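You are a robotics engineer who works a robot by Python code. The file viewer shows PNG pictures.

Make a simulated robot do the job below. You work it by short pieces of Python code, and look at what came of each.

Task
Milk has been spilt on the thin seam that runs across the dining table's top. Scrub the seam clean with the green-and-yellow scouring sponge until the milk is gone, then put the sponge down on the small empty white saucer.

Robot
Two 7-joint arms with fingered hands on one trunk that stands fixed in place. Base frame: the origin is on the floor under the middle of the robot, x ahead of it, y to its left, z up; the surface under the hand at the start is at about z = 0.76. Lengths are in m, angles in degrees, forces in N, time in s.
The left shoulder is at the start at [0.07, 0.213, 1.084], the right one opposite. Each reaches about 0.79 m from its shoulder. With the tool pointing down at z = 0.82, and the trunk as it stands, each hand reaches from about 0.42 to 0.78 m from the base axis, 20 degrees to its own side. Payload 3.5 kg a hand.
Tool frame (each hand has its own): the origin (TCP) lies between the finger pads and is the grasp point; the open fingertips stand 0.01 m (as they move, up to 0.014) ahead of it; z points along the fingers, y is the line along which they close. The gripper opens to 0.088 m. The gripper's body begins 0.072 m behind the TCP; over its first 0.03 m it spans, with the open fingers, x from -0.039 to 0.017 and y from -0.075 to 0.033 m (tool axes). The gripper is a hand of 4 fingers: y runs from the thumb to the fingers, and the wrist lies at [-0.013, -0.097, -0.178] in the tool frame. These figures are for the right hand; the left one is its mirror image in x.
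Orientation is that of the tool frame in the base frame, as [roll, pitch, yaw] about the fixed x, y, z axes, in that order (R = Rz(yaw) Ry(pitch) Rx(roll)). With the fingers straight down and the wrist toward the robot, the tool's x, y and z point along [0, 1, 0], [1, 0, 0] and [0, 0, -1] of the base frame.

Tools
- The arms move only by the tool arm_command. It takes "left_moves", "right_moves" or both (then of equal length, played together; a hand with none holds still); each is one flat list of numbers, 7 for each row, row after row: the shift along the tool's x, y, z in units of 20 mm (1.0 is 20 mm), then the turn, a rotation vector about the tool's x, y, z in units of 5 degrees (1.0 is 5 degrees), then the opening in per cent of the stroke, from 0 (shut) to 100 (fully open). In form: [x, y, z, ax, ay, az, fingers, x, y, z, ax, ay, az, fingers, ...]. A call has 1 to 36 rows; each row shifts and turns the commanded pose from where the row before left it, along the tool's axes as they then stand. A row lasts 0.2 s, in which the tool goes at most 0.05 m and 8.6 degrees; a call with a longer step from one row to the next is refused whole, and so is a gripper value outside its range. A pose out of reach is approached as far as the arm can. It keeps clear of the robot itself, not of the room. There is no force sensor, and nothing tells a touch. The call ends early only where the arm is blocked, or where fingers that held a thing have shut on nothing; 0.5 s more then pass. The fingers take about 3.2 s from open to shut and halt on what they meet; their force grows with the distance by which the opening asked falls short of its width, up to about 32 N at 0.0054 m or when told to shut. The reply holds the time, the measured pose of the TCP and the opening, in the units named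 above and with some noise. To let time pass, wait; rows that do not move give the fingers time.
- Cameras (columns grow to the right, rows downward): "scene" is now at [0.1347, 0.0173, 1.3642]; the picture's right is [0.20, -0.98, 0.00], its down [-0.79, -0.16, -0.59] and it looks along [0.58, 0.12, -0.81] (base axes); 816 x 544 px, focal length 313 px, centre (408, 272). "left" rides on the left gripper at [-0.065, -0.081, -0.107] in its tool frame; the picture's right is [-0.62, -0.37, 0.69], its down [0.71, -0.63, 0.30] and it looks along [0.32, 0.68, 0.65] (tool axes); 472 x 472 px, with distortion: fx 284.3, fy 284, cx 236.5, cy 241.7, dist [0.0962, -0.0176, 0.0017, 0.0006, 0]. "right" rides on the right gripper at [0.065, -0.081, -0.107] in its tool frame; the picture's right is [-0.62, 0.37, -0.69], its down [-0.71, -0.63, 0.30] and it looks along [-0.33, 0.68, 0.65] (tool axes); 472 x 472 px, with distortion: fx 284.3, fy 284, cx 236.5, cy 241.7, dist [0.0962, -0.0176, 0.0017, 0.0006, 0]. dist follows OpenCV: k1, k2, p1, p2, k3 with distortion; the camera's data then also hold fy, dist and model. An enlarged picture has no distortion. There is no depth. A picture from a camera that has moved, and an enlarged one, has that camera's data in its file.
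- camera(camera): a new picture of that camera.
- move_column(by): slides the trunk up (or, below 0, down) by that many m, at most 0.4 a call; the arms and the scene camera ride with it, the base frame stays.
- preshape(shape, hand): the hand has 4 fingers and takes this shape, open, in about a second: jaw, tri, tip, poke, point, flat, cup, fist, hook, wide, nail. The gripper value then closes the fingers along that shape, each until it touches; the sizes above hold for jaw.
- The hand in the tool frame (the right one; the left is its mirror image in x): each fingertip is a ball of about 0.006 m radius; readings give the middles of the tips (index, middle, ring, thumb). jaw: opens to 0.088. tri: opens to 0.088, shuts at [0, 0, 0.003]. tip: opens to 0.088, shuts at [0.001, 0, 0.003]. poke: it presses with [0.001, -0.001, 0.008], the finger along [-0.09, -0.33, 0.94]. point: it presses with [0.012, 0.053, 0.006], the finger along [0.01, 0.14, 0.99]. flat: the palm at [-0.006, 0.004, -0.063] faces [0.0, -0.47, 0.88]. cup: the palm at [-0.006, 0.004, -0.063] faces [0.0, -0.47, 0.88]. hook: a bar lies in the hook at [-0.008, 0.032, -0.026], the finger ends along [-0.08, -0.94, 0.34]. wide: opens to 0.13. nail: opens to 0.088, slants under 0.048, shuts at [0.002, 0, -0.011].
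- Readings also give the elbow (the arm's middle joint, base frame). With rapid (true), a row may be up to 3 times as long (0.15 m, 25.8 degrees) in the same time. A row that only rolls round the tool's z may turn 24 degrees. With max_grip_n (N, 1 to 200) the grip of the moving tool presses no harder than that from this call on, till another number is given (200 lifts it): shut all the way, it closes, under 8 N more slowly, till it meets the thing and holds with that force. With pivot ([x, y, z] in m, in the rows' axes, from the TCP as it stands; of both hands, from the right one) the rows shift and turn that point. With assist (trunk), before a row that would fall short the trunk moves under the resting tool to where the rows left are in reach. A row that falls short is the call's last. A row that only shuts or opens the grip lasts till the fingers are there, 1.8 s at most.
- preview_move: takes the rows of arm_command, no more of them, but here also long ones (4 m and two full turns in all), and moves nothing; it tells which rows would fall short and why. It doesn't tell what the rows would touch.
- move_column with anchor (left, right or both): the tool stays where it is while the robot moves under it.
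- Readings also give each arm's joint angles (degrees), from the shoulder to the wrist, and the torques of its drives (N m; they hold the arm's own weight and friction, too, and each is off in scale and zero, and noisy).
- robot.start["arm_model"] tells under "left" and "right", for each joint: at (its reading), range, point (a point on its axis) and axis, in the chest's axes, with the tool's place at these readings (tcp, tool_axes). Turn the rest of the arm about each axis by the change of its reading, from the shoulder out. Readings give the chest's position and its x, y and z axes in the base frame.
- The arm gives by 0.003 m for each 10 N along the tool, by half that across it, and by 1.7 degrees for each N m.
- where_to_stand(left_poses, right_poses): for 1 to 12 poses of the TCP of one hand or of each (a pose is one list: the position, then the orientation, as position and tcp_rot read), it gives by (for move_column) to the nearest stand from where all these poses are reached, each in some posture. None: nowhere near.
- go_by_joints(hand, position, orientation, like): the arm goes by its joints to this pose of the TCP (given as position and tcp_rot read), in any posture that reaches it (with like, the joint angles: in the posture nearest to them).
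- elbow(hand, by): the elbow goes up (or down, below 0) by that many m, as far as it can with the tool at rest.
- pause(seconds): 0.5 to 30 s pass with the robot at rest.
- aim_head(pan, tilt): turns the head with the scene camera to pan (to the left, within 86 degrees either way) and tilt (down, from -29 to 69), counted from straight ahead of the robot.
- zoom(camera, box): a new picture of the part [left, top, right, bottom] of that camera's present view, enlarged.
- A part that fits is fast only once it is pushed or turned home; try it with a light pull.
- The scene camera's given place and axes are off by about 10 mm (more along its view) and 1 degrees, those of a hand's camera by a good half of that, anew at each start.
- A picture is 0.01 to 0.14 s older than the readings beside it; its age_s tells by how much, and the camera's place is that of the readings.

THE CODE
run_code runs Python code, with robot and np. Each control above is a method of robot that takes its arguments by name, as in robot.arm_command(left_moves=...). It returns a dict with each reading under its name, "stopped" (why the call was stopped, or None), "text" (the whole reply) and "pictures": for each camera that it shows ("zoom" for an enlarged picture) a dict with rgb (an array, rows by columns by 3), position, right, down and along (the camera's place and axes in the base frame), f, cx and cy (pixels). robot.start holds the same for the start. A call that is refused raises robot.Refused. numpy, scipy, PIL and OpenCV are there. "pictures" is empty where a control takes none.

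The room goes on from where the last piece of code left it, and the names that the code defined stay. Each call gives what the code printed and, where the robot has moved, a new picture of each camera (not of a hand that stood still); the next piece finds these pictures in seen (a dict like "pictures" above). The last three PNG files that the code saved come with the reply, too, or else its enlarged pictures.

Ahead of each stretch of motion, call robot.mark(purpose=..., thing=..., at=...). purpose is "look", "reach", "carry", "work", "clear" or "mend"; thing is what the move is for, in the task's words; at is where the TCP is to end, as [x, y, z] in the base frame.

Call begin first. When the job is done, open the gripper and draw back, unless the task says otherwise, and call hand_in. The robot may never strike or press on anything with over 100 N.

Request:
begin()

```text
The code runs in /workdir/runs/start0.
time_s: 0.0
left_position: [0.5033, 0.2509, 1.0501]
left_tcp_rot: [180.0, 0.0, 90.0]
left_opening: 0.0877
left_shape: jaw
left_fingertips: [[-0.0049, 0.0487, 0.0014], [0.0089, 0.0497, 0.0034], [0.0238, 0.0495, -0.0002], [0.0, -0.0505, 0.0005]]
left_joint angles: [159.1, 41.3, 38.5, 111.7, 55.0, -11.8, -26.7]
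left_joint torques: [8.53, -4.77, 5.31, -2.67, -0.47, 0.36, -0.1]
left_elbow: [0.1761, 0.3921, 1.2976]
right_position: [0.5041, -0.2459, 0.9722]
right_tcp_rot: [180.0, 0.0, 90.1]
right_opening: 0.0878
right_shape: jaw
right_fingertips: [[0.0048, 0.0485, 0.0023], [-0.0091, 0.05, 0.0027], [-0.0223, 0.0503, 0.0002], [0.0001, -0.0498, 0.0008]]
right_joint angles: [154.3, -17.1, -28.8, 119.2, -33.2, -1.9, 1.9]
right_joint torques: [9.77, 0.66, -2.23, -4.46, -0.14, 0.44, -0.04]
right_elbow: [0.2173, -0.1366, 1.3298]
trunk travel left (down, up): [-0.647, 0.193]
chest position: [0.003, 0.0005, 1.0834]
chest axes: [[1.0, -0.0002, -0.0027], [0.0002, 1.0, -0.0007], [0.0027, 0.0007, 1.0]]
head pan, tilt: [11.4, 53.5]
at 0 s; pictures: scene, right, left
```

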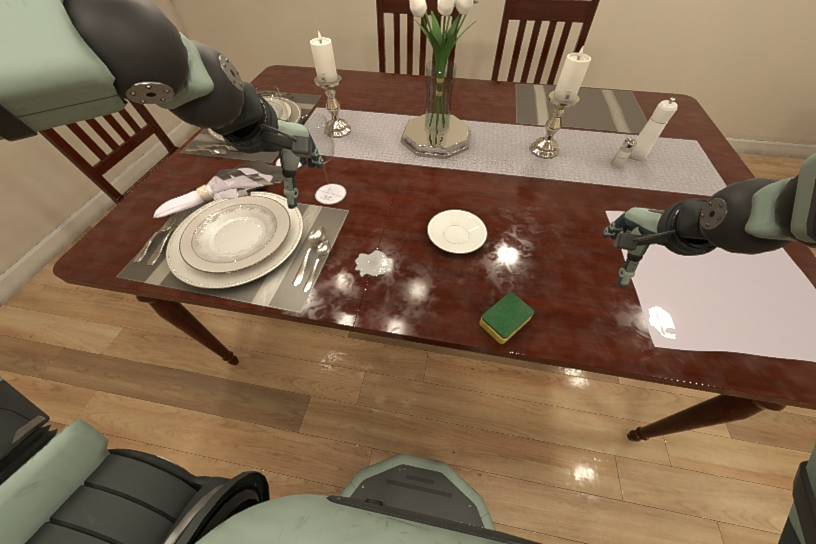

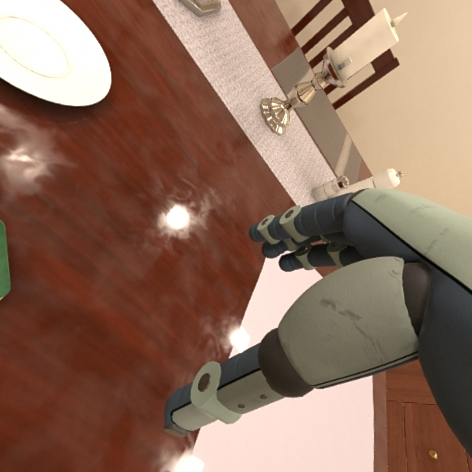

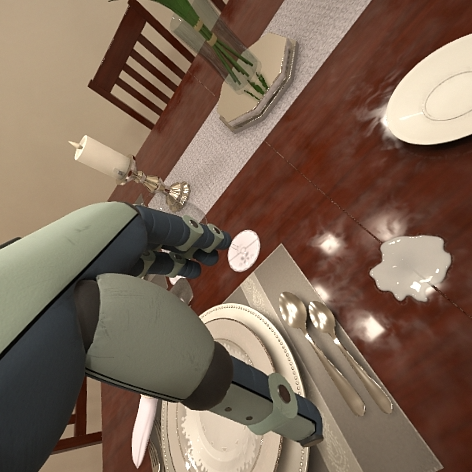

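```python
from PIL import Image
import json
S=robot.start
print(S.keys())
for k,v in S['pictures'].items():
    print(k,{a:(b if a!='rgb' else b.shape) for a,b in v.items()})
print(S['arm_model'])
z1=robot.zoom(camera='scene',box=[460,275,556,355])
z2=robot.zoom(camera='scene',box=[320,200,440,320])
z3=robot.zoom(camera='scene',box=[410,190,510,270])
for z in (z1,z2,z3):
    print({a:(b if a!='rgb' else b.shape) for a,b in z['pictures']['zoom'].items()})
```

```text
dict_keys(['stopped', 'text', 'time_s', 'left_position', 'left_tcp_rot', 'left_opening', 'left_shape', 'left_fingertips', 'left_joint angles', 'left_joint torques', 'left_elbow', 'right_position', 'right_tcp_rot', 'right_opening', 'right_shape', 'right_fingertips', 'right_joint angles', 'right_joint torques', 'right_elbow', 'trunk travel left (down, up)', 'chest position', 'chest axes', 'head pan, tilt', 'pictures', 'arm_model'])
scene {'position': array([0.1347, 0.0173, 1.3642]), 'right': array([ 1.967e-01, -9.805e-01,  2.000e-04]), 'down': array([-0.7894, -0.1585, -0.5931]), 'along': array([ 0.5815,  0.1166, -0.8051]), 'f': 313.3, 'cx': 408.0, 'cy': 272.0, 'age_s': 0.106, 'rgb': (544, 816, 3)}
right {'position': array([ 0.4214, -0.1809,  1.0786]), 'right': array([ 0.3692, -0.6188,  0.6934]), 'down': array([-0.63  , -0.7151, -0.3027]), 'along': array([ 0.6833, -0.325 , -0.6539]), 'f': 284.3, 'cx': 236.5, 'cy': 241.7, 'fy': 284.0, 'dist': array([ 0.0962, -0.0176,  0.0017,  0.0006,  0.    ]), 'model': 'radial', 'age_s': 0.134, 'rgb': (472, 472, 3)}
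left {'position': array([0.4208, 0.1852, 1.1576]), 'right': array([-0.3691, -0.621 , -0.6914]), 'down': array([-0.6304,  0.714 , -0.3046]), 'along': array([ 0.6829,  0.3234, -0.655 ]), 'f': 284.3, 'cx': 236.5, 'cy': 241.7, 'fy': 284.0, 'dist': array([ 0.0962, -0.0176,  0.0017,  0.0006,  0.    ]), 'model': 'radial', 'age_s': 0.127, 'rgb': (472, 472, 3)}
{'left': {'at': [159.08, 41.26, 38.54, 111.68, 55.01, -11.83, -26.7], 'range': [[-66.0, 170.0], [-23.0, 147.0], [-147.0, 147.0], [2.0, 144.0], [-84.0, 84.0], [-115.0, 115.0], [-172.0, 172.0]], 'point': [[0.0671, 0.1446, 0.0004], [0.0671, 0.2121, 0.0005], [0.0907, 0.2705, 0.0628], [0.1711, 0.393, 0.2111], [0.3464, 0.2553, 0.1955], [0.3998, 0.262, 0.1472], [0.4331, 0.2621, 0.1035]], 'axis': [[0.0, -1.0, -0.0007], [-0.9351, -0.0003, 0.3545], [-0.2665, -0.659, -0.7034], [0.3997, 0.5885, -0.7028], [0.5717, 0.4393, 0.693], [0.3578, -0.8935, 0.2713], [-0.6055, -0.0008, 0.7959]], 'slides': [False, False, False, False, False, False, False], 'tcp': [0.4975, 0.2496, -0.0302], 'tool_axes': [[-0.0002, 1.0, 0.0009], [1.0, 0.0002, 0.0046], [0.0046, 0.0009, -1.0]]}, 'right': {'at': [154.32, -17.13, -28.85, 119.16, -33.18, -1.93, 1.88], 'range': [[-66.0, 170.0], [-23.0, 147.0], [-147.0, 147.0], [2.0, 144.0], [-84.0, 84.0], [-115.0, 115.0], [-172.0, 172.0]], 'point': [[0.0671, -0.1462, 0.0002], [0.0671, -0.2137, 0.0002], [0.1035, -0.1876, 0.0766], [0.2132, -0.1403, 0.2475], [0.3559, -0.2602, 0.1243], [0.4016, -0.2601, 0.0683], [0.4349, -0.2601, 0.0245]], 'axis': [[0.0, -1.0, -0.0007], [0.9024, 0.0003, -0.4309], [0.4118, 0.2939, 0.8626], [0.3242, 0.8374, -0.4401], [-0.7746, -0.0321, -0.6316], [0.0259, -0.9995, 0.019], [0.6055, 0.0006, -0.7959]], 'slides': [False, False, False, False, False, False, False], 'tcp': [0.4993, -0.2474, -0.1091], 'tool_axes':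 [[0.0002, 1.0, 0.0009], [1.0, -0.0002, 0.0046], [0.0046, 0.0009, -1.0]]}}
{'position': array([0.1347, 0.0173, 1.3642]), 'right': array([ 1.967e-01, -9.805e-01,  2.000e-04]), 'down': array([-0.7894, -0.1585, -0.5931]), 'along': array([ 0.5815,  0.1166, -0.8051]), 'f': 2130.5, 'cx': -272.0, 'cy': -20.4, 'age_s': 0.106, 'rgb': (544, 816, 3)}
{'position': array([0.1347, 0.0173, 1.3642]), 'right': array([ 1.967e-01, -9.805e-01,  2.000e-04]), 'down': array([-0.7894, -0.1585, -0.5931]), 'along': array([ 0.5815,  0.1166, -0.8051]), 'f': 1420.3, 'cx': 534.9, 'cy': 326.4, 'age_s': 0.106, 'rgb': (544, 816, 3)}
{'position': array([0.1347, 0.0173, 1.3642]), 'right': array([ 1.967e-01, -9.805e-01,  2.000e-04]), 'down': array([-0.7894, -0.1585, -0.5931]), 'along': array([ 0.5815,  0.1166, -0.8051]), 'f': 2130.5, 'cx': 54.4, 'cy': 557.6, 'age_s': 0.106, 'rgb': (544, 816, 3)}
at 0 s; pictures: 002_zoom.png, 003_zoom.png, 004_zoom.png
```

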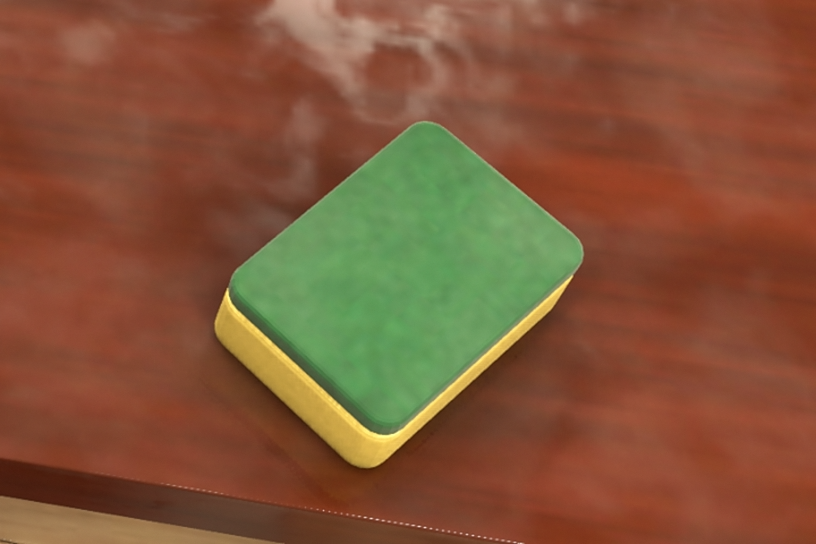

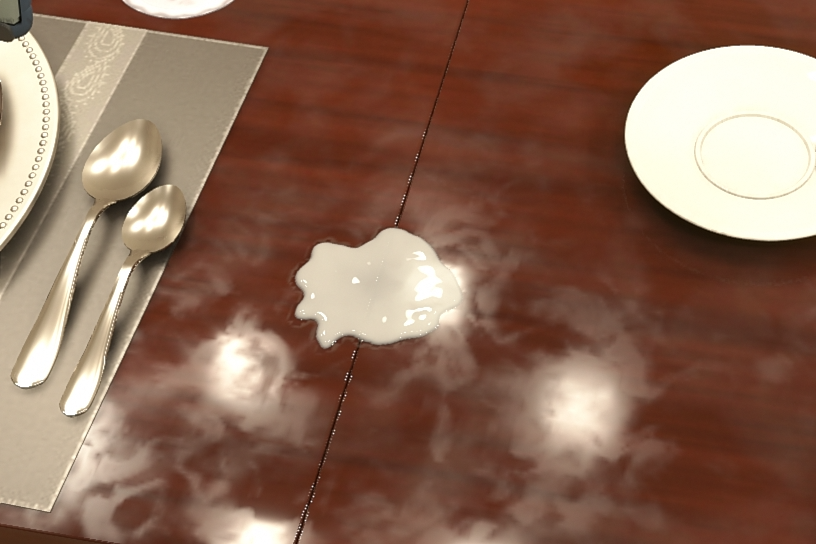

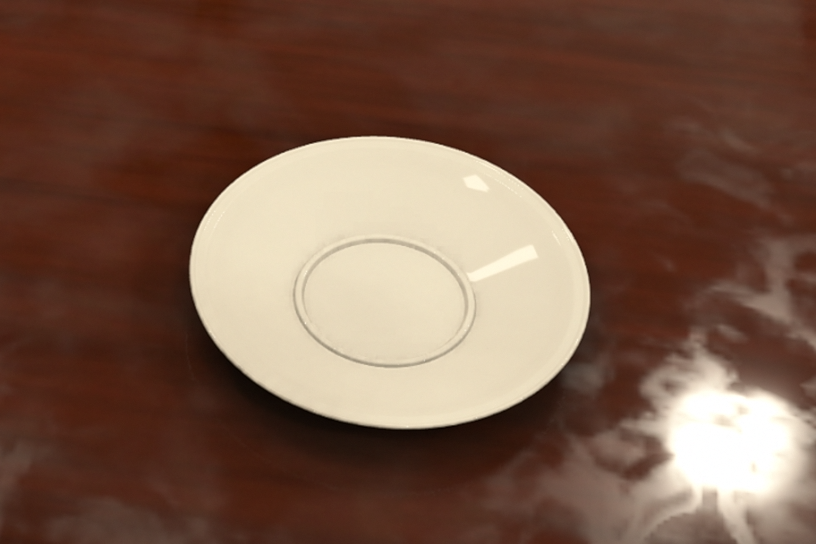

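```python
import cv2
from scipy.spatial.transform import Rotation as Rot
def ray(p,u,v):
    if 'dist' in p:
        K=np.array([[p['f'],0,p['cx']],[0,p['fy'],p['cy']],[0,0,1]])
        x,y=cv2.undistortPoints(np.array([[[u,v]]],float),K,np.array(p['dist']))[0,0]
    else:
        x=(u-p['cx'])/p['f']; y=(v-p['cy'])/p['f']
    d=x*np.array(p['right'])+y*np.array(p['down'])+np.array(p['along'])
    return np.array(p['position']),d/np.linalg.norm(d)
def onz(p,u,v,z=0.76):
    o,d=ray(p,u,v); return o+d*(z-o[2])/d[2]
def proj(p,X):
    X=np.array(X)-p['position']; c=np.array([X@p['right'],X@p['down'],X@p['along']])
    if 'dist' in p:
        K=np.array([[p['f'],0,p['cx']],[0,p['fy'],p['cy']],[0,0,1]])
        return cv2.projectPoints(c[None],np.zeros(3),np.zeros(3),K,np.array(p['dist']))[0].ravel()
    return np.array([p['cx']+p['f']*c[0]/c[2],p['cy']+p['f']*c[1]/c[2]])
def tri(*rs):
    A=np.zeros((3,3));b=np.zeros(3)
    for o,d in rs:
        M=np.eye(3)-np.outer(d,d);A+=M;b+=M@o
    X=np.linalg.solve(A,b)
    return X,[np.linalg.norm(np.cross(X-o,d)) for o,d in rs]
np.set_printoptions(precision=4,suppress=True)
P1,P2,P3=[z['pictures']['zoom'] for z in (z1,z2,z3)]
print('sponge top', [onz(P1,*q,0.79) for q in [(425,113),(592,255),(385,437),(222,285)]])
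print('sponge bottom', [onz(P1,*q,0.76) for q in [(208,328),(368,476)]])
print('milk', [onz(P2,*q) for q in [(295,280),(322,347),(385,345),(462,295),(393,228),(320,243),(375,287)]])
print('seam', [onz(P2,*q) for q in [(467,2),(397,225),(358,344),(297,540)]])
print('mat', [onz(P2,*q) for q in [(267,47),(51,511)]])
print('saucer', [onz(P3,*q,0.775) for q in [(190,270),(590,295),(375,136),(405,429)]],onz(P3,384,302,0.765))
sc=S['pictures']['scene']
print('edge',[onz(sc,*q) for q in [(100,283),(350,328),(600,371)]])
zl=robot.zoom(camera='left',box=[332,190,472,330])
zl2=robot.zoom(camera='left',box=[332,20,472,160])
zr=robot.zoom(camera='right',box=[0,0,140,140])
```

```text
sponge top [array([ 0.5413, -0.1287,  0.79  ]), array([ 0.4989, -0.1791,  0.79  ]), array([ 0.4258, -0.1181,  0.79  ]), array([ 0.4663, -0.0688,  0.79  ])]
sponge bottom [array([ 0.4674, -0.0699,  0.76  ]), array([ 0.4272, -0.1203,  0.76  ])]
milk [array([0.5761, 0.2383, 0.76  ]), array([0.5361, 0.2113, 0.76  ]), array([0.5438, 0.1793, 0.76  ]), array([0.5839, 0.1473, 0.76  ]), array([0.6223, 0.1957, 0.76  ]), array([0.6038, 0.2324, 0.76  ]), array([0.58  , 0.1946, 0.76  ])]
seam [array([0.8136, 0.1975, 0.76  ]), array([0.6248, 0.194 , 0.76  ]), array([0.5416, 0.1934, 0.76  ]), array([0.4251, 0.1909, 0.76  ])]
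mat [array([0.7488, 0.3093, 0.76  ]), array([0.4168, 0.3118, 0.76  ])]
saucer [array([0.704 , 0.0787, 0.775 ]), array([ 0.7209, -0.0715,  0.775 ]), array([0.7921, 0.0177, 0.775 ]), array([ 0.6414, -0.0096,  0.775 ])] [0.7116 0.0042 0.765 ]
edge [array([0.3983, 0.8035, 0.76  ]), array([0.4026, 0.1962, 0.76  ]), array([ 0.4103, -0.308 ,  0.76  ])]
at 0 s; pictures: 005_zoom.png, 006_zoom.png, 007_zoom.png
```

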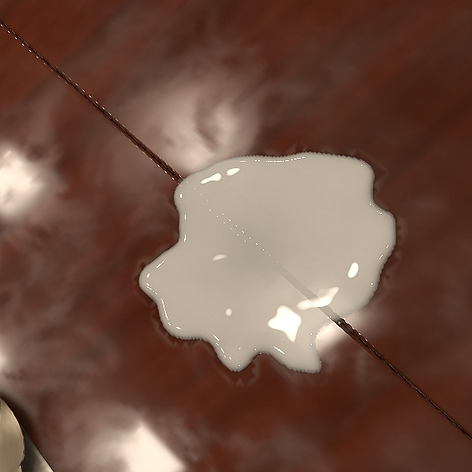

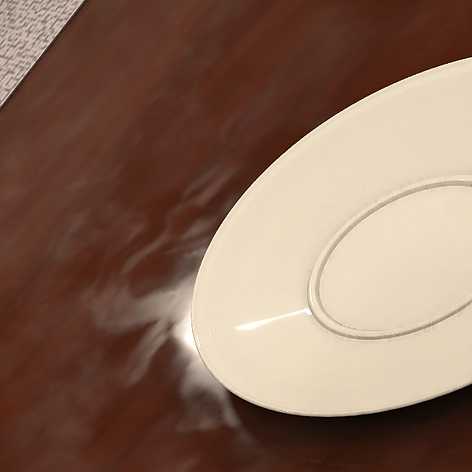

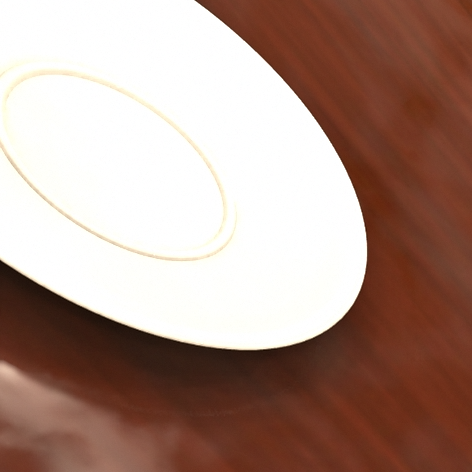

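```python
L1,L2,R1=[z['pictures']['zoom'] for z in (zl,zl2,zr)]
print('far seam/milk',tri(ray(L1,180,181),ray(P2,397,226)), onz(L1,180,181))
print('near seam/milk',tri(ray(L1,338,320),ray(P2,359,342)), onz(L1,338,320))
print('lobe',tri(ray(L1,318,372),ray(P2,324,348)))
print('lobe2',tri(ray(L1,141,281),ray(P2,317,244)))
print('saucer ring',tri(ray(R1,115,165),ray(P3,384,302)), onz(R1,115,165,.765))
print('saucer ring',tri(ray(L2,420,258),ray(P3,384,302)), onz(L2,420,258,.765))
print('saucer ring',tri(ray(L2,420,258),ray(R1,115,165)))
zr2=robot.zoom(camera='right',box=[0,200,120,320])
R2=zr2['pictures']['zoom']
z5=robot.zoom(camera='scene',box=[260,120,420,240])
z6=robot.zoom(camera='scene',box=[250,150,610,390])
```

```text
far seam/milk (array([0.611 , 0.1906, 0.7745]), [np.float64(0.0015955707715251076), np.float64(0.0015955707715252377)]) [0.6169 0.192  0.76  ]
near seam/milk (array([0.5369, 0.191 , 0.7686]), [np.float64(0.0004315486779650219), np.float64(0.0004315486779650602)]) [0.5392 0.1915 0.76  ]
lobe (array([0.5275, 0.2074, 0.7712]), [np.float64(0.001065243639989041), np.float64(0.0010652436399893061)])
lobe2 (array([0.5896, 0.2284, 0.7765]), [np.float64(0.0006139188861251545), np.float64(0.0006139188861250174)])
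saucer ring (array([0.705 , 0.0042, 0.7689]), [np.float64(0.002111256396310617), np.float64(0.00211125639631067)]) [0.7056 0.0055 0.765 ]
saucer ring (array([0.69  , 0.0059, 0.7828]), [np.float64(0.0034350893130470745), np.float64(0.0034350893130469682)]) [ 0.6988 -0.0002  0.765 ]
saucer ring (array([0.6975, 0.0016, 0.7707]), [np.float64(0.0022376489707192776), np.float64(0.002237648970718911)])
at 0 s; pictures: 008_zoom.png, 009_zoom.png, 010_zoom.png
```

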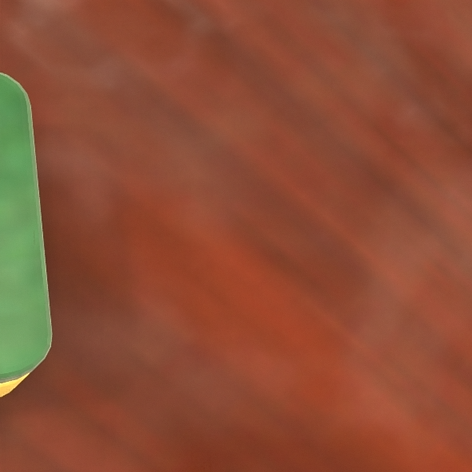

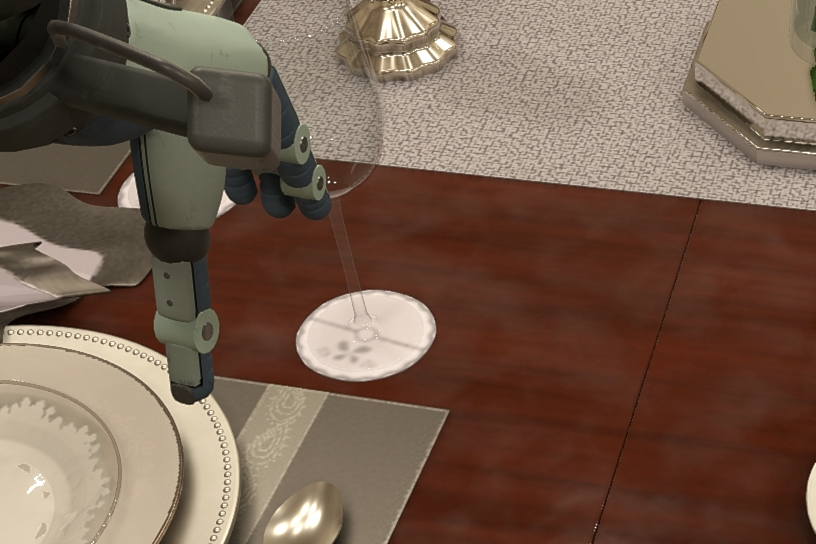

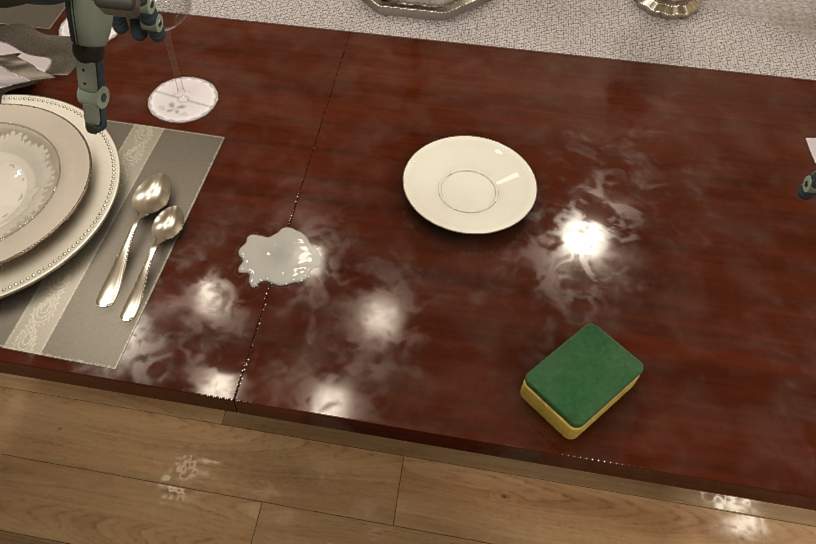

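```python
def Rm(rpy): return Rot.from_euler('xyz',rpy,degrees=True).as_matrix()
AM=S['arm_model']
def fk(hand,q,chest=np.array([0.003,0.0005,1.0834]),full=False):
    m=AM[hand]; R=np.eye(3); t=np.zeros(3); pts=[];axs=[]
    for i in range(7):
        p=np.array(m['point'][i]);a=np.array(m['axis'][i]);a/=np.linalg.norm(a)
        pts.append(R@p+t+chest);axs.append(R@a)
        Ri=Rot.from_rotvec(a*np.radians(q[i]-m['at'][i])).as_matrix()
        t=t+R@(p-Ri@p); R=R@Ri
    P=R@np.array(m['tcp'])+t+chest; A=R@np.array(m['tool_axes']).T
    return (P,A,np.array(pts),np.array(axs)) if full else (P,A)
from scipy.optimize import least_squares
def ik(hand,P,R,q0=None,dz=0):
    m=AM[hand]; rg=np.array(m['range']); q0=np.array(m['at'] if q0 is None else q0,float)
    ch=np.array([0.003,0.0005,1.0834+dz])
    def f(q):
        p,A=fk(hand,q,ch)
        return np.r_[(p-P)*1000,Rot.from_matrix(A@R.T).as_rotvec()*200,(q-q0)*0.003]
    r=least_squares(f,np.clip(q0,rg[:,0]+1,rg[:,1]-1),bounds=(rg[:,0],rg[:,1]))
    return r.x.round(0),np.linalg.norm(r.fun[:6]).round(1),fk(hand,r.x,ch,True)[2][3].round(3)
print('R2 sponge corners',onz(R2,25,85,.79),onz(R2,45,360,.79), onz(P1,425,121,.79),onz(P1,583,253,.79))
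for hand,yaws in (('left',[-39.5,140.5,50.5]),('right',[140.5])):
    for y in yaws:
        print(hand,y,'sponge',ik(hand,np.array([0.48,-0.123,0.78]),Rm([180,0,y])))
        print(robot.where_to_stand(**{hand+'_poses':[[0.48,-0.123,0.78,180,0,y]]})['text'])
for y in (0,30,60,90):
    for p in ([0.5,0.19,0.78],[0.65,0.19,0.78],[0.7,0.004,0.795]):
        print('left',y,p,ik('left',np.array(p),Rm([180,0,y])))
for y in (110,130,140):
    for p in ([0.5,0.19,0.78],[0.58,0.19,0.78],[0.62,0.19,0.78],[0.7,0.004,0.795]):
        print('right',y,p,ik('right',np.array(p),Rm([180,0,y])),ik('right',np.array(p),Rm([180,0,y]),dz=-0.1)[1])
```

```text
R2 sponge corners [ 0.5294 -0.1297  0.79  ] [ 0.49   -0.1751  0.79  ] [ 0.5383 -0.1287  0.79  ] [ 0.4991 -0.1764  0.79  ]
left -39.5 sponge (array([  96.,  -16.,   36.,   46.,   -2.,  -63., -104.]), np.float64(0.0), array([0.35 , 0.115, 1.089]))
by: -0.1
left 140.5 sponge (array([ 96., -23.,  68.,  64.,  84.,  10.,  46.]), np.float64(53.9), array([0.331, 0.073, 1.1  ]))
by: None
left 50.5 sponge (array([109.,  -9.,  49.,  91.,  28.,  14., -28.]), np.float64(0.0), array([0.348, 0.143, 1.162]))
by: 0.0
right 140.5 sponge (array([121., -13., -20., 109., -50.,  13., -44.]), np.float64(0.0), array([ 0.332, -0.156,  1.211]))
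by: 0.0
left 0 [0.5, 0.19, 0.78] (array([ 112.,   35.,   29.,   87.,    6.,  -39., -110.]), np.float64(0.0), array([0.31 , 0.371, 1.155]))
left 0 [0.65, 0.19, 0.78] (array([  82.,   10.,   38.,   11.,   -0.,  -76., -103.]), np.float64(13.0), array([0.358, 0.248, 1.022]))
left 0 [0.7, 0.004, 0.795] (array([ 84.,  -7.,  37.,  11.,  -0., -60., -90.]), np.float64(49.8), array([0.357, 0.161, 1.031]))
left 30 [0.5, 0.19, 0.78] (array([115.,  43.,  31., 101.,   9., -13., -89.]), np.float64(0.0), array([0.285, 0.403, 1.158]))
left 30 [0.65, 0.19, 0.78] (array([ 96.,  22.,  36.,  48.,   3., -42., -82.]), np.float64(0.0), array([0.351, 0.307, 1.093]))
left 30 [0.7, 0.004, 0.795] (array([ 84.,  -8.,  31.,  11.,  -0., -48., -61.]), np.float64(16.6), array([0.355, 0.154, 1.028]))
left 60 [0.5, 0.19, 0.78] (array([117.,  43.,  32., 112.,  15.,  14., -62.]), np.float64(0.0), array([0.283, 0.402, 1.166]))
left 60 [0.65, 0.19, 0.78] (array([104.,  25.,  36.,  68.,  12., -12., -59.]), np.float64(0.0), array([0.343, 0.32 , 1.128]))
left 60 [0.7, 0.004, 0.795] (array([ 92., -10.,  30.,  29.,  14., -27., -39.]), np.float64(0.0), array([0.36 , 0.15 , 1.071]))
left 90 [0.5, 0.19, 0.78] (array([117.,  32.,  35., 116.,  35.,  31., -18.]), np.float64(0.0), array([0.311, 0.354, 1.182]))
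left 90 [0.65, 0.19, 0.78] (array([106.,  19.,  37.,  74.,  28.,   6., -28.]), np.float64(0.0), array([0.35 , 0.293, 1.142]))
left 90 [0.7, 0.004, 0.795] (array([ 93., -20.,  18.,  27.,  28., -24.,  -7.]), np.float64(0.0), array([0.346, 0.106, 1.07 ]))
right 110 [0.5, 0.19, 0.78] (array([ 96., -23.,  65.,  63.,  54.,  17., -22.]), np.float64(0.0), array([ 0.331, -0.074,  1.098])) 0.0
right 110 [0.58, 0.19, 0.78] (array([  67.,  -23.,  122.,   34.,   37.,   53., -103.]), np.float64(0.0), array([ 0.317, -0.075,  0.996])) 3.4
right 110 [0.62, 0.19, 0.78] (array([  65.,  -23.,  129.,   30.,   25.,   50., -119.]), np.float64(17.0), array([ 0.316, -0.077,  0.99 ])) 15.7
right 110 [0.7, 0.004, 0.795] (array([ 95., -20., -12.,  32., -13., -25.,  12.]), np.float64(0.0), array([ 0.351, -0.119,  1.081])) 0.0
right 130 [0.5, 0.19, 0.78] (array([107., -23.,  45.,  71.,  26.,   3., -25.]), np.float64(0.0), array([ 0.328, -0.079,  1.142])) 0.0
right 130 [0.58, 0.19, 0.78] (array([ 77., -23., 103.,  25.,  47.,  20., -99.]), np.float64(0.0), array([ 0.326, -0.072,  1.032])) 0.0
right 130 [0.62, 0.19, 0.78] (array([ 86., -23.,  63.,  28.,  34.,  -6., -66.]), np.float64(20.7), array([ 0.33 , -0.074,  1.051])) 15.2
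right 130 [0.7, 0.004, 0.795] (array([ 84., -12.,  19.,  11.,  -0., -41., -35.]), np.float64(0.7), array([ 0.352, -0.141,  1.028])) 0.0
right 140 [0.5, 0.19, 0.78] (array([109., -23.,  39.,  71.,  15.,  -2., -31.]), np.float64(0.0), array([ 0.328, -0.081,  1.148])) 0.0
right 140 [0.58, 0.19, 0.78] (array([ 88., -23.,  61.,  32.,  35., -13., -69.]), np.float64(1.2), array([ 0.331, -0.075,  1.061])) 0.0
right 140 [0.62, 0.19, 0.78] (array([ 88., -23.,  50.,  28.,  24., -18., -62.]), np.float64(20.9), array([ 0.332, -0.077,  1.055])) 14.0
right 140 [0.7, 0.004, 0.795] (array([ 84., -11.,  26.,  11.,  -0., -44., -49.]), np.float64(8.5), array([ 0.354, -0.146,  1.028])) 0.8
at 0 s; pictures: scene
```

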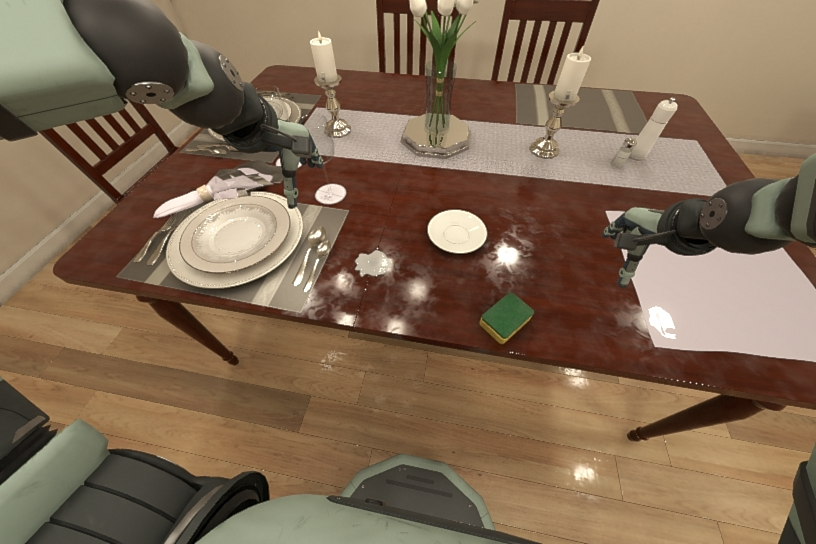

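```python
cmdP=np.array(S['left_position'],float); cmdR=Rm([180,0,90])
def mkrows(poses,P0=None,R0=None):
    P=cmdP.copy() if P0 is None else P0; R=cmdR.copy() if R0 is None else R0; rows=[]
    for p,r,g in poses:
        d=R.T@(np.array(p)-P)/0.02; w=np.degrees(Rot.from_matrix(R.T@r).as_rotvec())/5
        rows+= [*map(float,d),*map(float,w),float(g)]; P=np.array(p,float);R=r
    return rows,P,R
def show(r):
    print({k:r[k] for k in ('stopped','time_s','left_position','left_tcp_rot','left_opening','left_joint angles','left_joint torques','left_fingertips','left_elbow','chest position') if k in r})
def go(poses,**kw):
    global cmdP,cmdR,last
    rows,P,R=mkrows(poses)
    r=robot.arm_command(left_moves=rows,**kw); cmdP,cmdR=P,R; last=r
    show(r); print('cmd',cmdP,'err',np.array(r['left_position'])-cmdP)
    if r['stopped']: print(r['text'])
    return r
def ease(n,a=0.25):
    t=np.arange(1,n+1)/n; v=1/(1-a)
    return np.where(t<a,v*t*t/(2*a),np.where(t>1-a,1-v*(1-t)**2/(2*a),v*(t-a/2)))
def Y(y): return Rm([180,0,y])
def bez(pts,s):
    pts=[np.array(p,float) for p in pts]
    while len(pts)>1: pts=[a*(1-s)+b*s for a,b in zip(pts[:-1],pts[1:])]
    return pts[0]
pre=np.array([0.473,-0.119,0.845])
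path=[(bez([cmdP,[0.49,0.05,0.96],[0.473,-0.119,0.90],pre],s),Y(90-129.5*s),100) for s in ease(22)]
rows,_,_=mkrows(path+[([0.473,-0.119,0.81],Y(-39.5),100),([0.473,-0.119,0.772],Y(-39.5),100)])
print(np.abs(np.array(rows).reshape(-1,7)).max(0))
print(robot.preview_move(left_moves=rows)['text'])
```

```text
[  1.6139   1.0121   1.9      0.       0.       1.5697 100.    ]
every row is in reach
left fingertips at the last pose, as now bent (base frame): [[0.437, -0.154, 0.771], [0.447, -0.164, 0.77], [0.458, -0.173, 0.773], [0.504, -0.081, 0.772]]
at 0 s; pictures: scene
```

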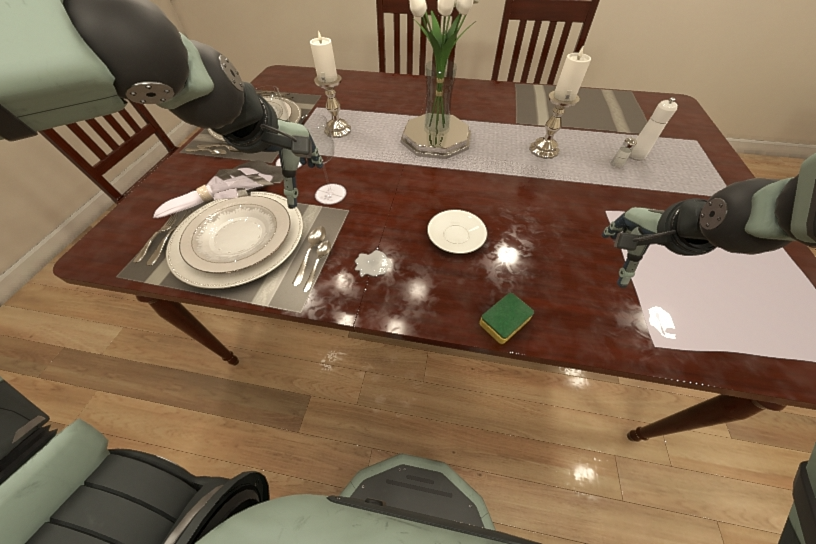

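```python
rows,_,_=mkrows(path+[([0.473,-0.119,0.775],Y(-39.5),70),([0.48,-0.10,0.84],Y(-35),70),([0.5,0.19,0.82],Y(90),70),([0.5,0.19,0.775],Y(90),70),([0.64,0.19,0.775],Y(90),70),([0.6,0.19,0.84],Y(90),70),([0.7,0.0,0.84],Y(70),70),([0.7,0.0,0.79],Y(70),70)])
t=robot.preview_move(left_moves=rows)['text'];print(t)
if t.startswith('every row'):
    robot.mark(purpose='reach',thing='green-and-yellow scouring sponge',at=[0.473,-0.119,0.778])
    r=go(path)
```

```text
every row is in reach
left fingertips at the last pose, as now bent (base frame): [[0.743, -0.022, 0.789], [0.749, -0.009, 0.788], [0.754, 0.004, 0.791], [0.652, 0.017, 0.79]]
{'stopped': None, 'time_s': 5.3, 'left_position': [0.4709, -0.119, 0.8461], 'left_tcp_rot': [180.0, 0.3, -39.5], 'left_opening': 0.0877, 'left_joint angles': [107.4, -11.7, 41.0, 57.6, -1.0, -62.2, -100.8], 'left_joint torques': [14.89, 2.6, 4.32, -2.42, -0.75, -0.07, -0.09], 'left_fingertips': [[-0.0049, 0.0487, 0.0014], [0.0089, 0.0497, 0.0034], [0.0238, 0.0495, -0.0002], [0.0, -0.0505, 0.0005]], 'left_elbow': [0.3485, 0.1332, 1.1505], 'chest position': [0.0042, -0.0006, 1.0844]}
cmd [ 0.473 -0.119  0.845] err [-0.0021  0.      0.0011]
at 5 s; pictures: scene, left
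```

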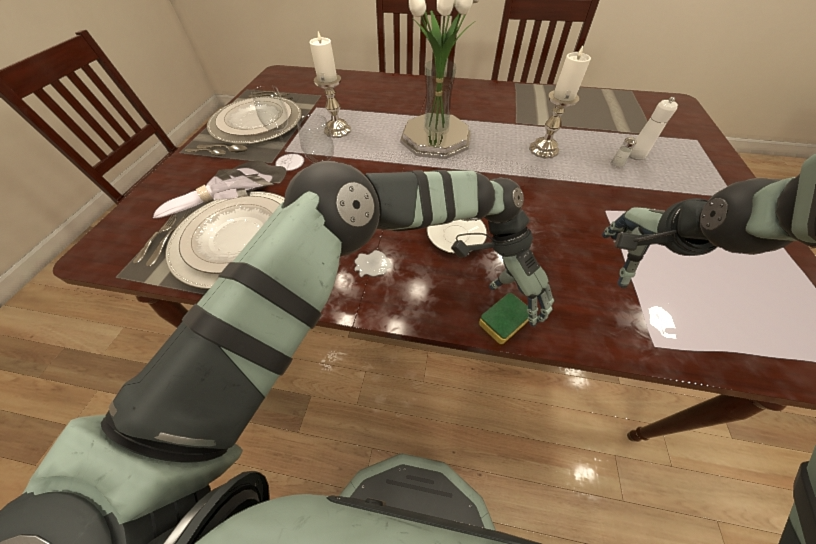

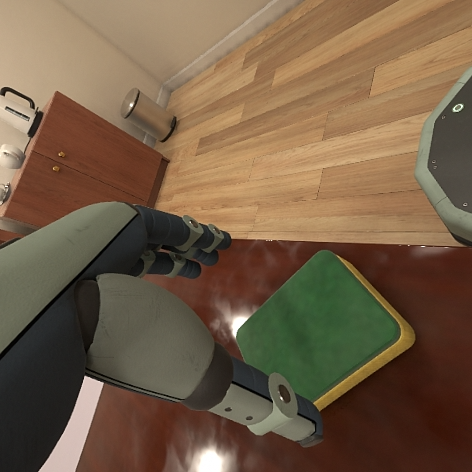

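```python
LA=seen['left']; SA=seen['scene']
za=robot.zoom(camera='left',box=[215,225,435,445]); ZA=za['pictures']['zoom']
zb=robot.zoom(camera='scene',box=[455,260,575,350]); ZB=zb['pictures']['zoom']
def tips(r):
    return np.array(r['left_position'])+np.array(r['left_fingertips'])@Rm(r['left_tcp_rot']).T
T=tips(last);print(T)
print([proj(ZB,t) for t in T]);print([proj(ZA,t) for t in T]);print([proj(LA,t) for t in T])
```

```text
[[ 0.4361 -0.1535  0.8447]
 [ 0.4461 -0.163   0.8427]
 [ 0.4578 -0.1723  0.8462]
 [ 0.503  -0.08    0.8456]]
[array([505.9102, 394.1536]), array([534.7716, 373.7331]), array([568.2299, 340.3692]), array([269.95  , 171.4642])]
[array([14.2964, 13.5905]), array([-10.248,  47.954]), array([-48.777 ,  80.4176]), array([180.123 , 370.2976])]
[array([221.4356, 230.7827]), array([210.3853, 246.2228]), array([192.9702, 260.8591]), array([297.8869, 395.7597])]
at 5 s; pictures: 021_zoom.png, 022_zoom.png
```

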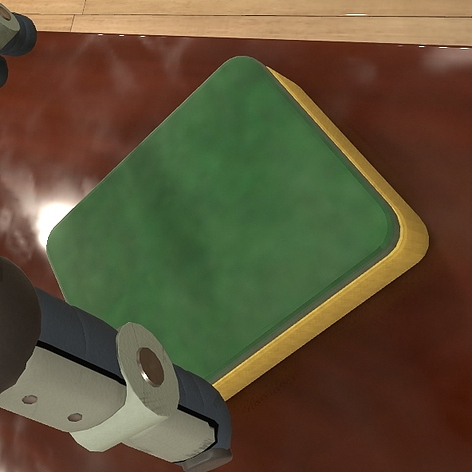

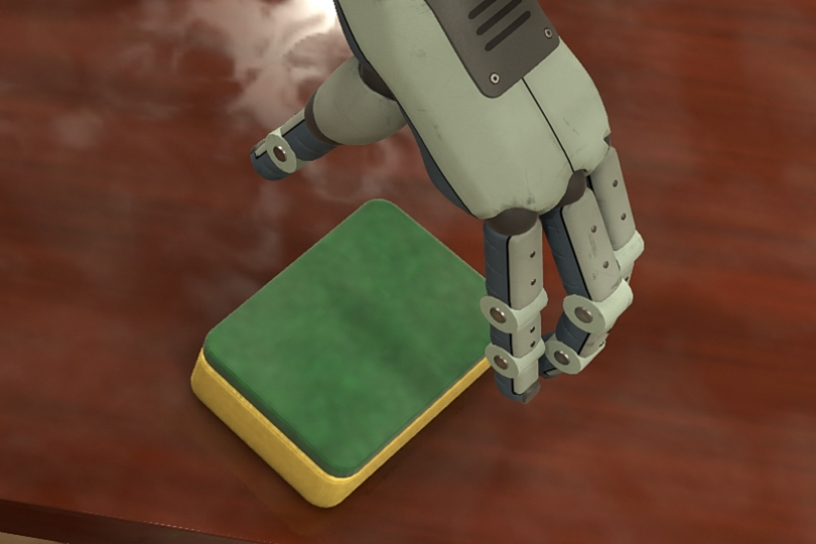

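```python
ZBc=dict(ZB);ZBc['cx']+=6;ZBc['cy']-=11
for nm,a,b in (('C',(240,47),(343,478)),('D',(398,234),(198,342)),('Dbot',(434,243),(186,383))):
    print(nm,tri(ray(ZA,*a),ray(ZB,*b)),tri(ray(ZA,*a),ray(ZBc,*b)))
print('B',tri(ray(ZA,41,240),ray(P1,592,252)),tri(ray(ZA,41,240),ray(R2,48,358)))
for z in (0.785,0.79,0.795):
    C,D,B=[onz(ZA,*a,z) for a in ((240,47),(398,234),(41,240))]
    print(z,C,D,B,'ctr',(D+B)/2,'len',np.linalg.norm(B-C),np.linalg.norm(D-C),'ang',np.degrees(np.arctan2(*(B-C)[[1,0]])),np.degrees(np.arctan2(*(D-C)[[1,0]])))
    print([onz(ZA,434,243,zz) for zz in (z-0.025,z-0.03,z-0.035)])
print('edge',[onz(ZA,*a,0.76) for a in ((60,33),(460,47))],[onz(ZBc,*a,0.76) for a in ((5,498),(240,540))])
```

```text
C (array([ 0.4269, -0.1175,  0.7875]), [np.float64(0.0015655301645969622), np.float64(0.0015655301645969176)]) (array([ 0.4254, -0.118 ,  0.7838]), [np.float64(4.6513349052395095e-05), np.float64(4.651334905242622e-05)])
D (array([ 0.4698, -0.0685,  0.7847]), [np.float64(0.0013830230846019924), np.float64(0.0013830230846020534)]) (array([ 0.4694, -0.069 ,  0.7783]), [np.float64(8.031021607097049e-06), np.float64(8.031021607112483e-06)])
Dbot (array([ 0.4693, -0.0691,  0.7555]), [np.float64(0.0019362425422540977), np.float64(0.0019362425422540898)]) (array([ 0.4689, -0.0696,  0.7482]), [np.float64(0.0006047054487473309), np.float64(0.0006047054487473595)])
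B (array([ 0.5014, -0.1797,  0.7864]), [np.float64(0.0009044550708983321), np.float64(0.0009044550708984874)]) (array([ 0.4957, -0.1754,  0.7884]), [np.float64(0.004578745981231144), np.float64(0.004578745981231101)])
0.785 [ 0.4258 -0.1173  0.785 ] [ 0.4695 -0.067   0.785 ] [ 0.5009 -0.1801  0.785 ] ctr [ 0.4852 -0.1236  0.785 ] len 0.09789166479288568 0.06667385044753128 ang -39.87852758667418 49.00800461076708
[array([ 0.469, -0.066,  0.76 ]), array([ 0.4689, -0.0672,  0.755 ]), array([ 0.4688, -0.0685,  0.75  ])]
0.79 [ 0.4272 -0.1143  0.79  ] [ 0.4696 -0.0655  0.79  ] [ 0.5001 -0.1752  0.79  ] ctr [ 0.4849 -0.1204  0.79  ] len 0.09498859051077164 0.0646965713713886 ang -39.87852758667418 49.00800461076708
[array([ 0.4691, -0.0647,  0.765 ]), array([ 0.469, -0.066,  0.76 ]), array([ 0.4689, -0.0672,  0.755 ])]
0.795 [ 0.4286 -0.1113  0.795 ] [ 0.4697 -0.064   0.795 ] [ 0.4993 -0.1704  0.795 ] ctr [ 0.4845 -0.1172  0.795 ] len 0.0920855162286576 0.06271929229524595 ang -39.87852758667415 49.00800461076705
[array([ 0.4693, -0.0634,  0.77  ]), array([ 0.4691, -0.0647,  0.765 ]), array([ 0.469, -0.066,  0.76 ])]
edge [array([ 0.4163, -0.2242,  0.76  ]), array([ 0.4156, -0.0659,  0.76  ])] [array([ 0.4074, -0.0114,  0.76  ]), array([ 0.408 , -0.0902,  0.76  ])]
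at 5 s; pictures: none, as the robot has not moved
```

```python
G=np.array([0.4825,-0.1200,0.775])
robot.mark(purpose='reach',thing='green-and-yellow scouring sponge',at=G.tolist())
p0=cmdP.copy()
path=[(bez([p0,[G[0],G[1],0.825],[G[0],G[1],0.805],G],s),Y(-39.5-0.5*s),100) for s in ease(7,0.35)]
r=go(path)
```

```text
{'stopped': None, 'time_s': 7.0, 'left_position': [0.4829, -0.1214, 0.7762], 'left_tcp_rot': [179.9, -0.1, -40.1], 'left_opening': 0.0877, 'left_joint angles': [96.0, -15.7, 35.5, 46.3, -3.1, -62.5, -104.2], 'left_joint torques': [14.8, 0.6, 3.65, -2.18, -0.71, -0.04, -0.13], 'left_fingertips': [[-0.0049, 0.0487, 0.0014], [0.0089, 0.0497, 0.0034], [0.0238, 0.0495, -0.0002], [0.0, -0.0505, 0.0005]], 'left_elbow': [0.3473, 0.1184, 1.0875], 'chest position': [0.0043, -0.0007, 1.0845]}
cmd [ 0.4825 -0.12    0.775 ] err [ 0.0004 -0.0014  0.0012]
at 7 s; pictures: scene, left
```

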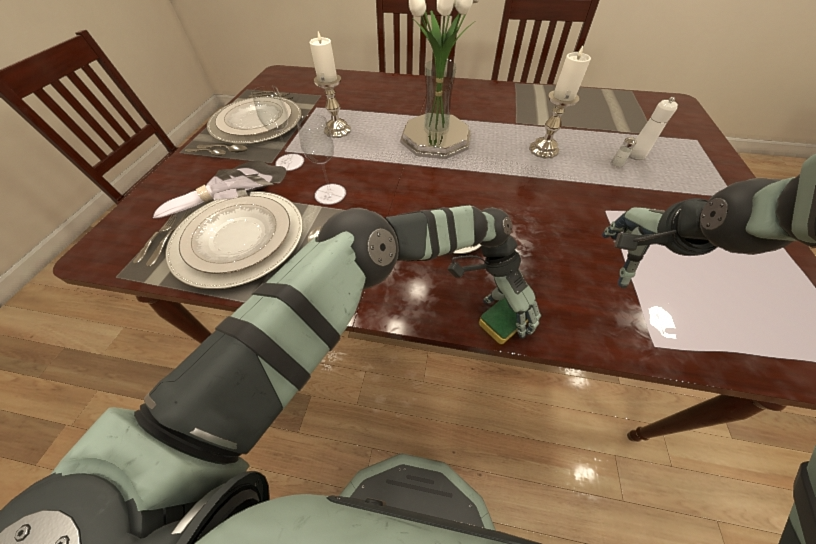

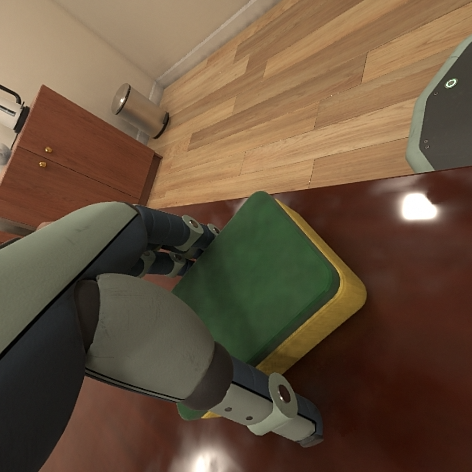

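```python
LB=seen['left']
zc=robot.zoom(camera='left',box=[140,180,400,440]); ZC=zc['pictures']['zoom']
zd=robot.zoom(camera='scene',box=[455,270,575,350]); ZD=zd['pictures']['zoom']
for nm,a,b in (('C',(240,47),(259,186)),('D',(398,234),(339,282)),('Dbot',(434,243),(372,296))):
    print(nm,tri(ray(ZA,*a),ray(LB,*b)))
```

```text
C (array([ 0.4277, -0.1119,  0.7934]), [np.float64(0.0006546983967121524), np.float64(0.0006546983967121206)])
D (array([ 0.4689, -0.0644,  0.7921]), [np.float64(0.0008974476549184201), np.float64(0.0008974476549183797)])
Dbot (array([ 0.4685, -0.0639,  0.7659]), [np.float64(0.0008132186418762054), np.float64(0.0008132186418762578)])
at 7 s; pictures: 025_zoom.png, 026_zoom.png
```

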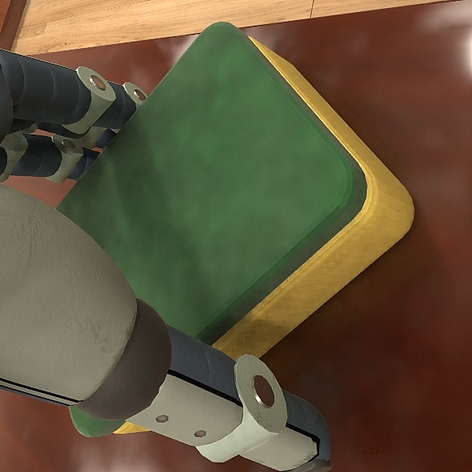

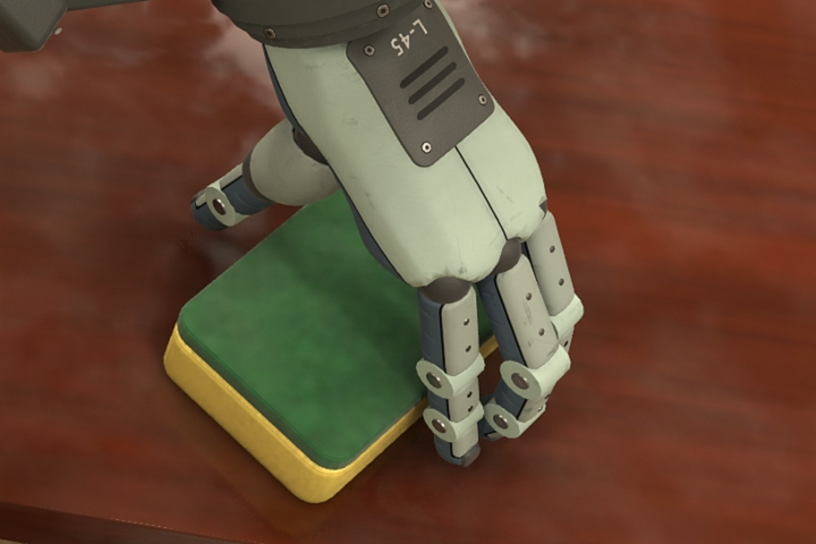

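```python
G=np.array([0.4828,-0.1192,0.7772])
robot.mark(purpose='reach',thing='green-and-yellow scouring sponge',at=G.tolist())
r=go([(G,Y(-40),90),(G,Y(-40),0)],max_grip_n=25)
zc=robot.zoom(camera='left',box=[140,180,400,440]); ZC2=zc['pictures']['zoom']
zd=robot.zoom(camera='scene',box=[455,270,575,350]); ZD2=zd['pictures']['zoom']
```

```text
{'stopped': None, 'time_s': 11.9, 'left_position': [0.48, -0.1199, 0.7778], 'left_tcp_rot': [-180.0, -0.1, -40.0], 'left_opening': 0.0076, 'left_joint angles': [96.6, -15.3, 35.6, 47.3, -3.2, -62.2, -104.1], 'left_joint torques': [14.52, 0.86, 3.81, -2.43, -0.66, -0.14, -0.1], 'left_fingertips': [[-0.0049, -0.0006, 0.0022], [0.0079, -0.0021, 0.0033], [0.0224, 0.0012, -0.0008], [-0.0038, -0.0289, 0.0025]], 'left_elbow': [0.3505, 0.1184, 1.0957], 'chest position': [0.0043, -0.0007, 1.0844]}
cmd [ 0.4828 -0.1192  0.7772] err [-0.0028 -0.0007  0.0006]
at 12 s; pictures: scene, left, 028_zoom.png, 029_zoom.png
```

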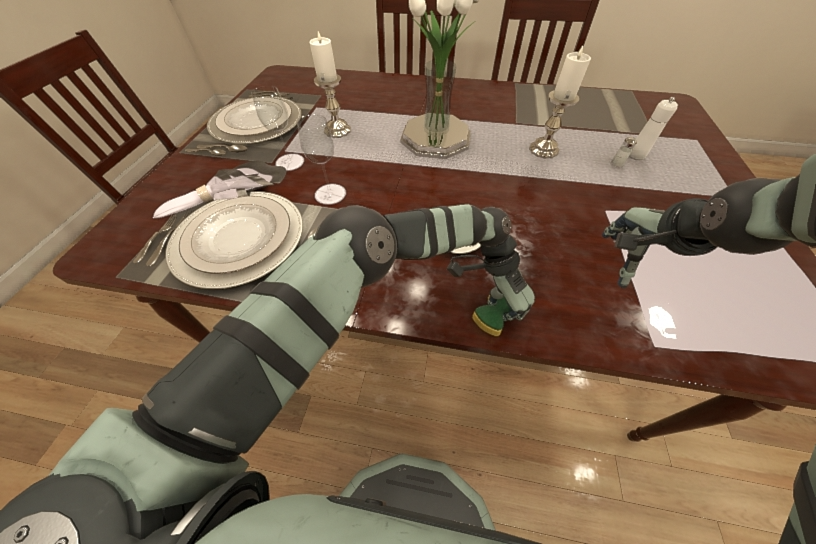

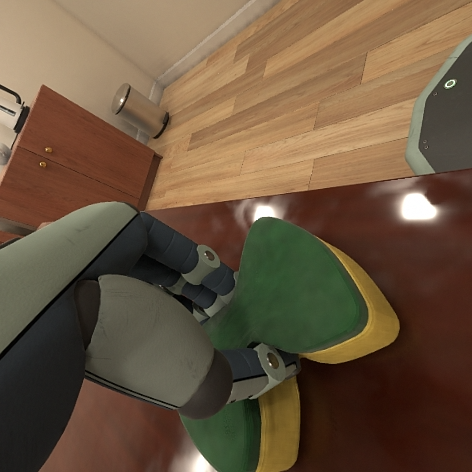

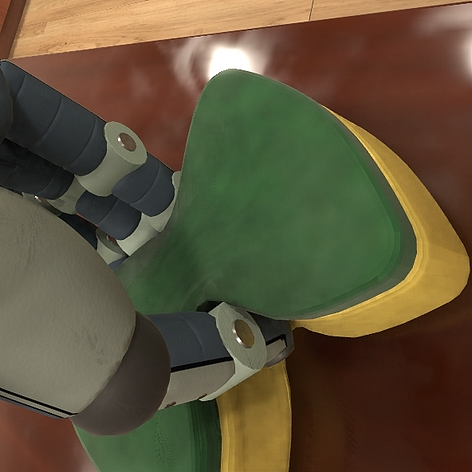

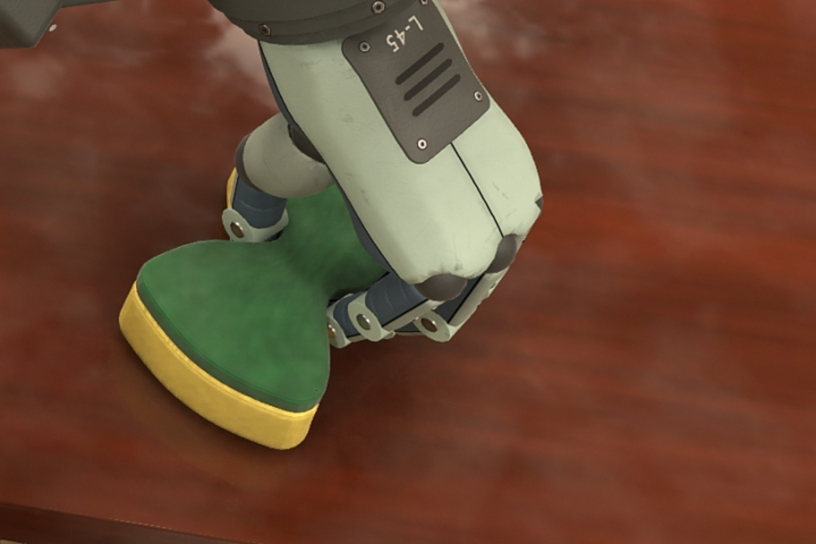

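```python
robot.mark(purpose='mend',thing='green-and-yellow scouring sponge',at=G.tolist())
r=go([(G,Y(-40),52)])
zc=robot.zoom(camera='left',box=[140,180,400,440]); ZC2=zc['pictures']['zoom']
zd=robot.zoom(camera='scene',box=[455,270,575,350]); ZD2=zd['pictures']['zoom']
```

```text
{'stopped': None, 'time_s': 13.2, 'left_position': [0.4799, -0.1199, 0.7777], 'left_tcp_rot': [179.9, -0.1, -40.1], 'left_opening': 0.0455, 'left_joint angles': [96.6, -15.3, 35.6, 47.3, -3.2, -62.2, -104.1], 'left_joint torques': [14.61, 0.88, 3.69, -2.62, -0.67, -0.15, -0.1], 'left_fingertips': [[-0.0043, 0.0299, 0.002], [0.0088, 0.032, 0.0022], [0.0224, 0.0319, 0.0005], [0.0001, -0.0247, 0.0023]], 'left_elbow': [0.3505, 0.1184, 1.0957], 'chest position': [0.0043, -0.0007, 1.0844]}
cmd [ 0.4828 -0.1192  0.7772] err [-0.0029 -0.0007  0.0005]
at 14 s; pictures: scene, left, 032_zoom.png, 033_zoom.png
```

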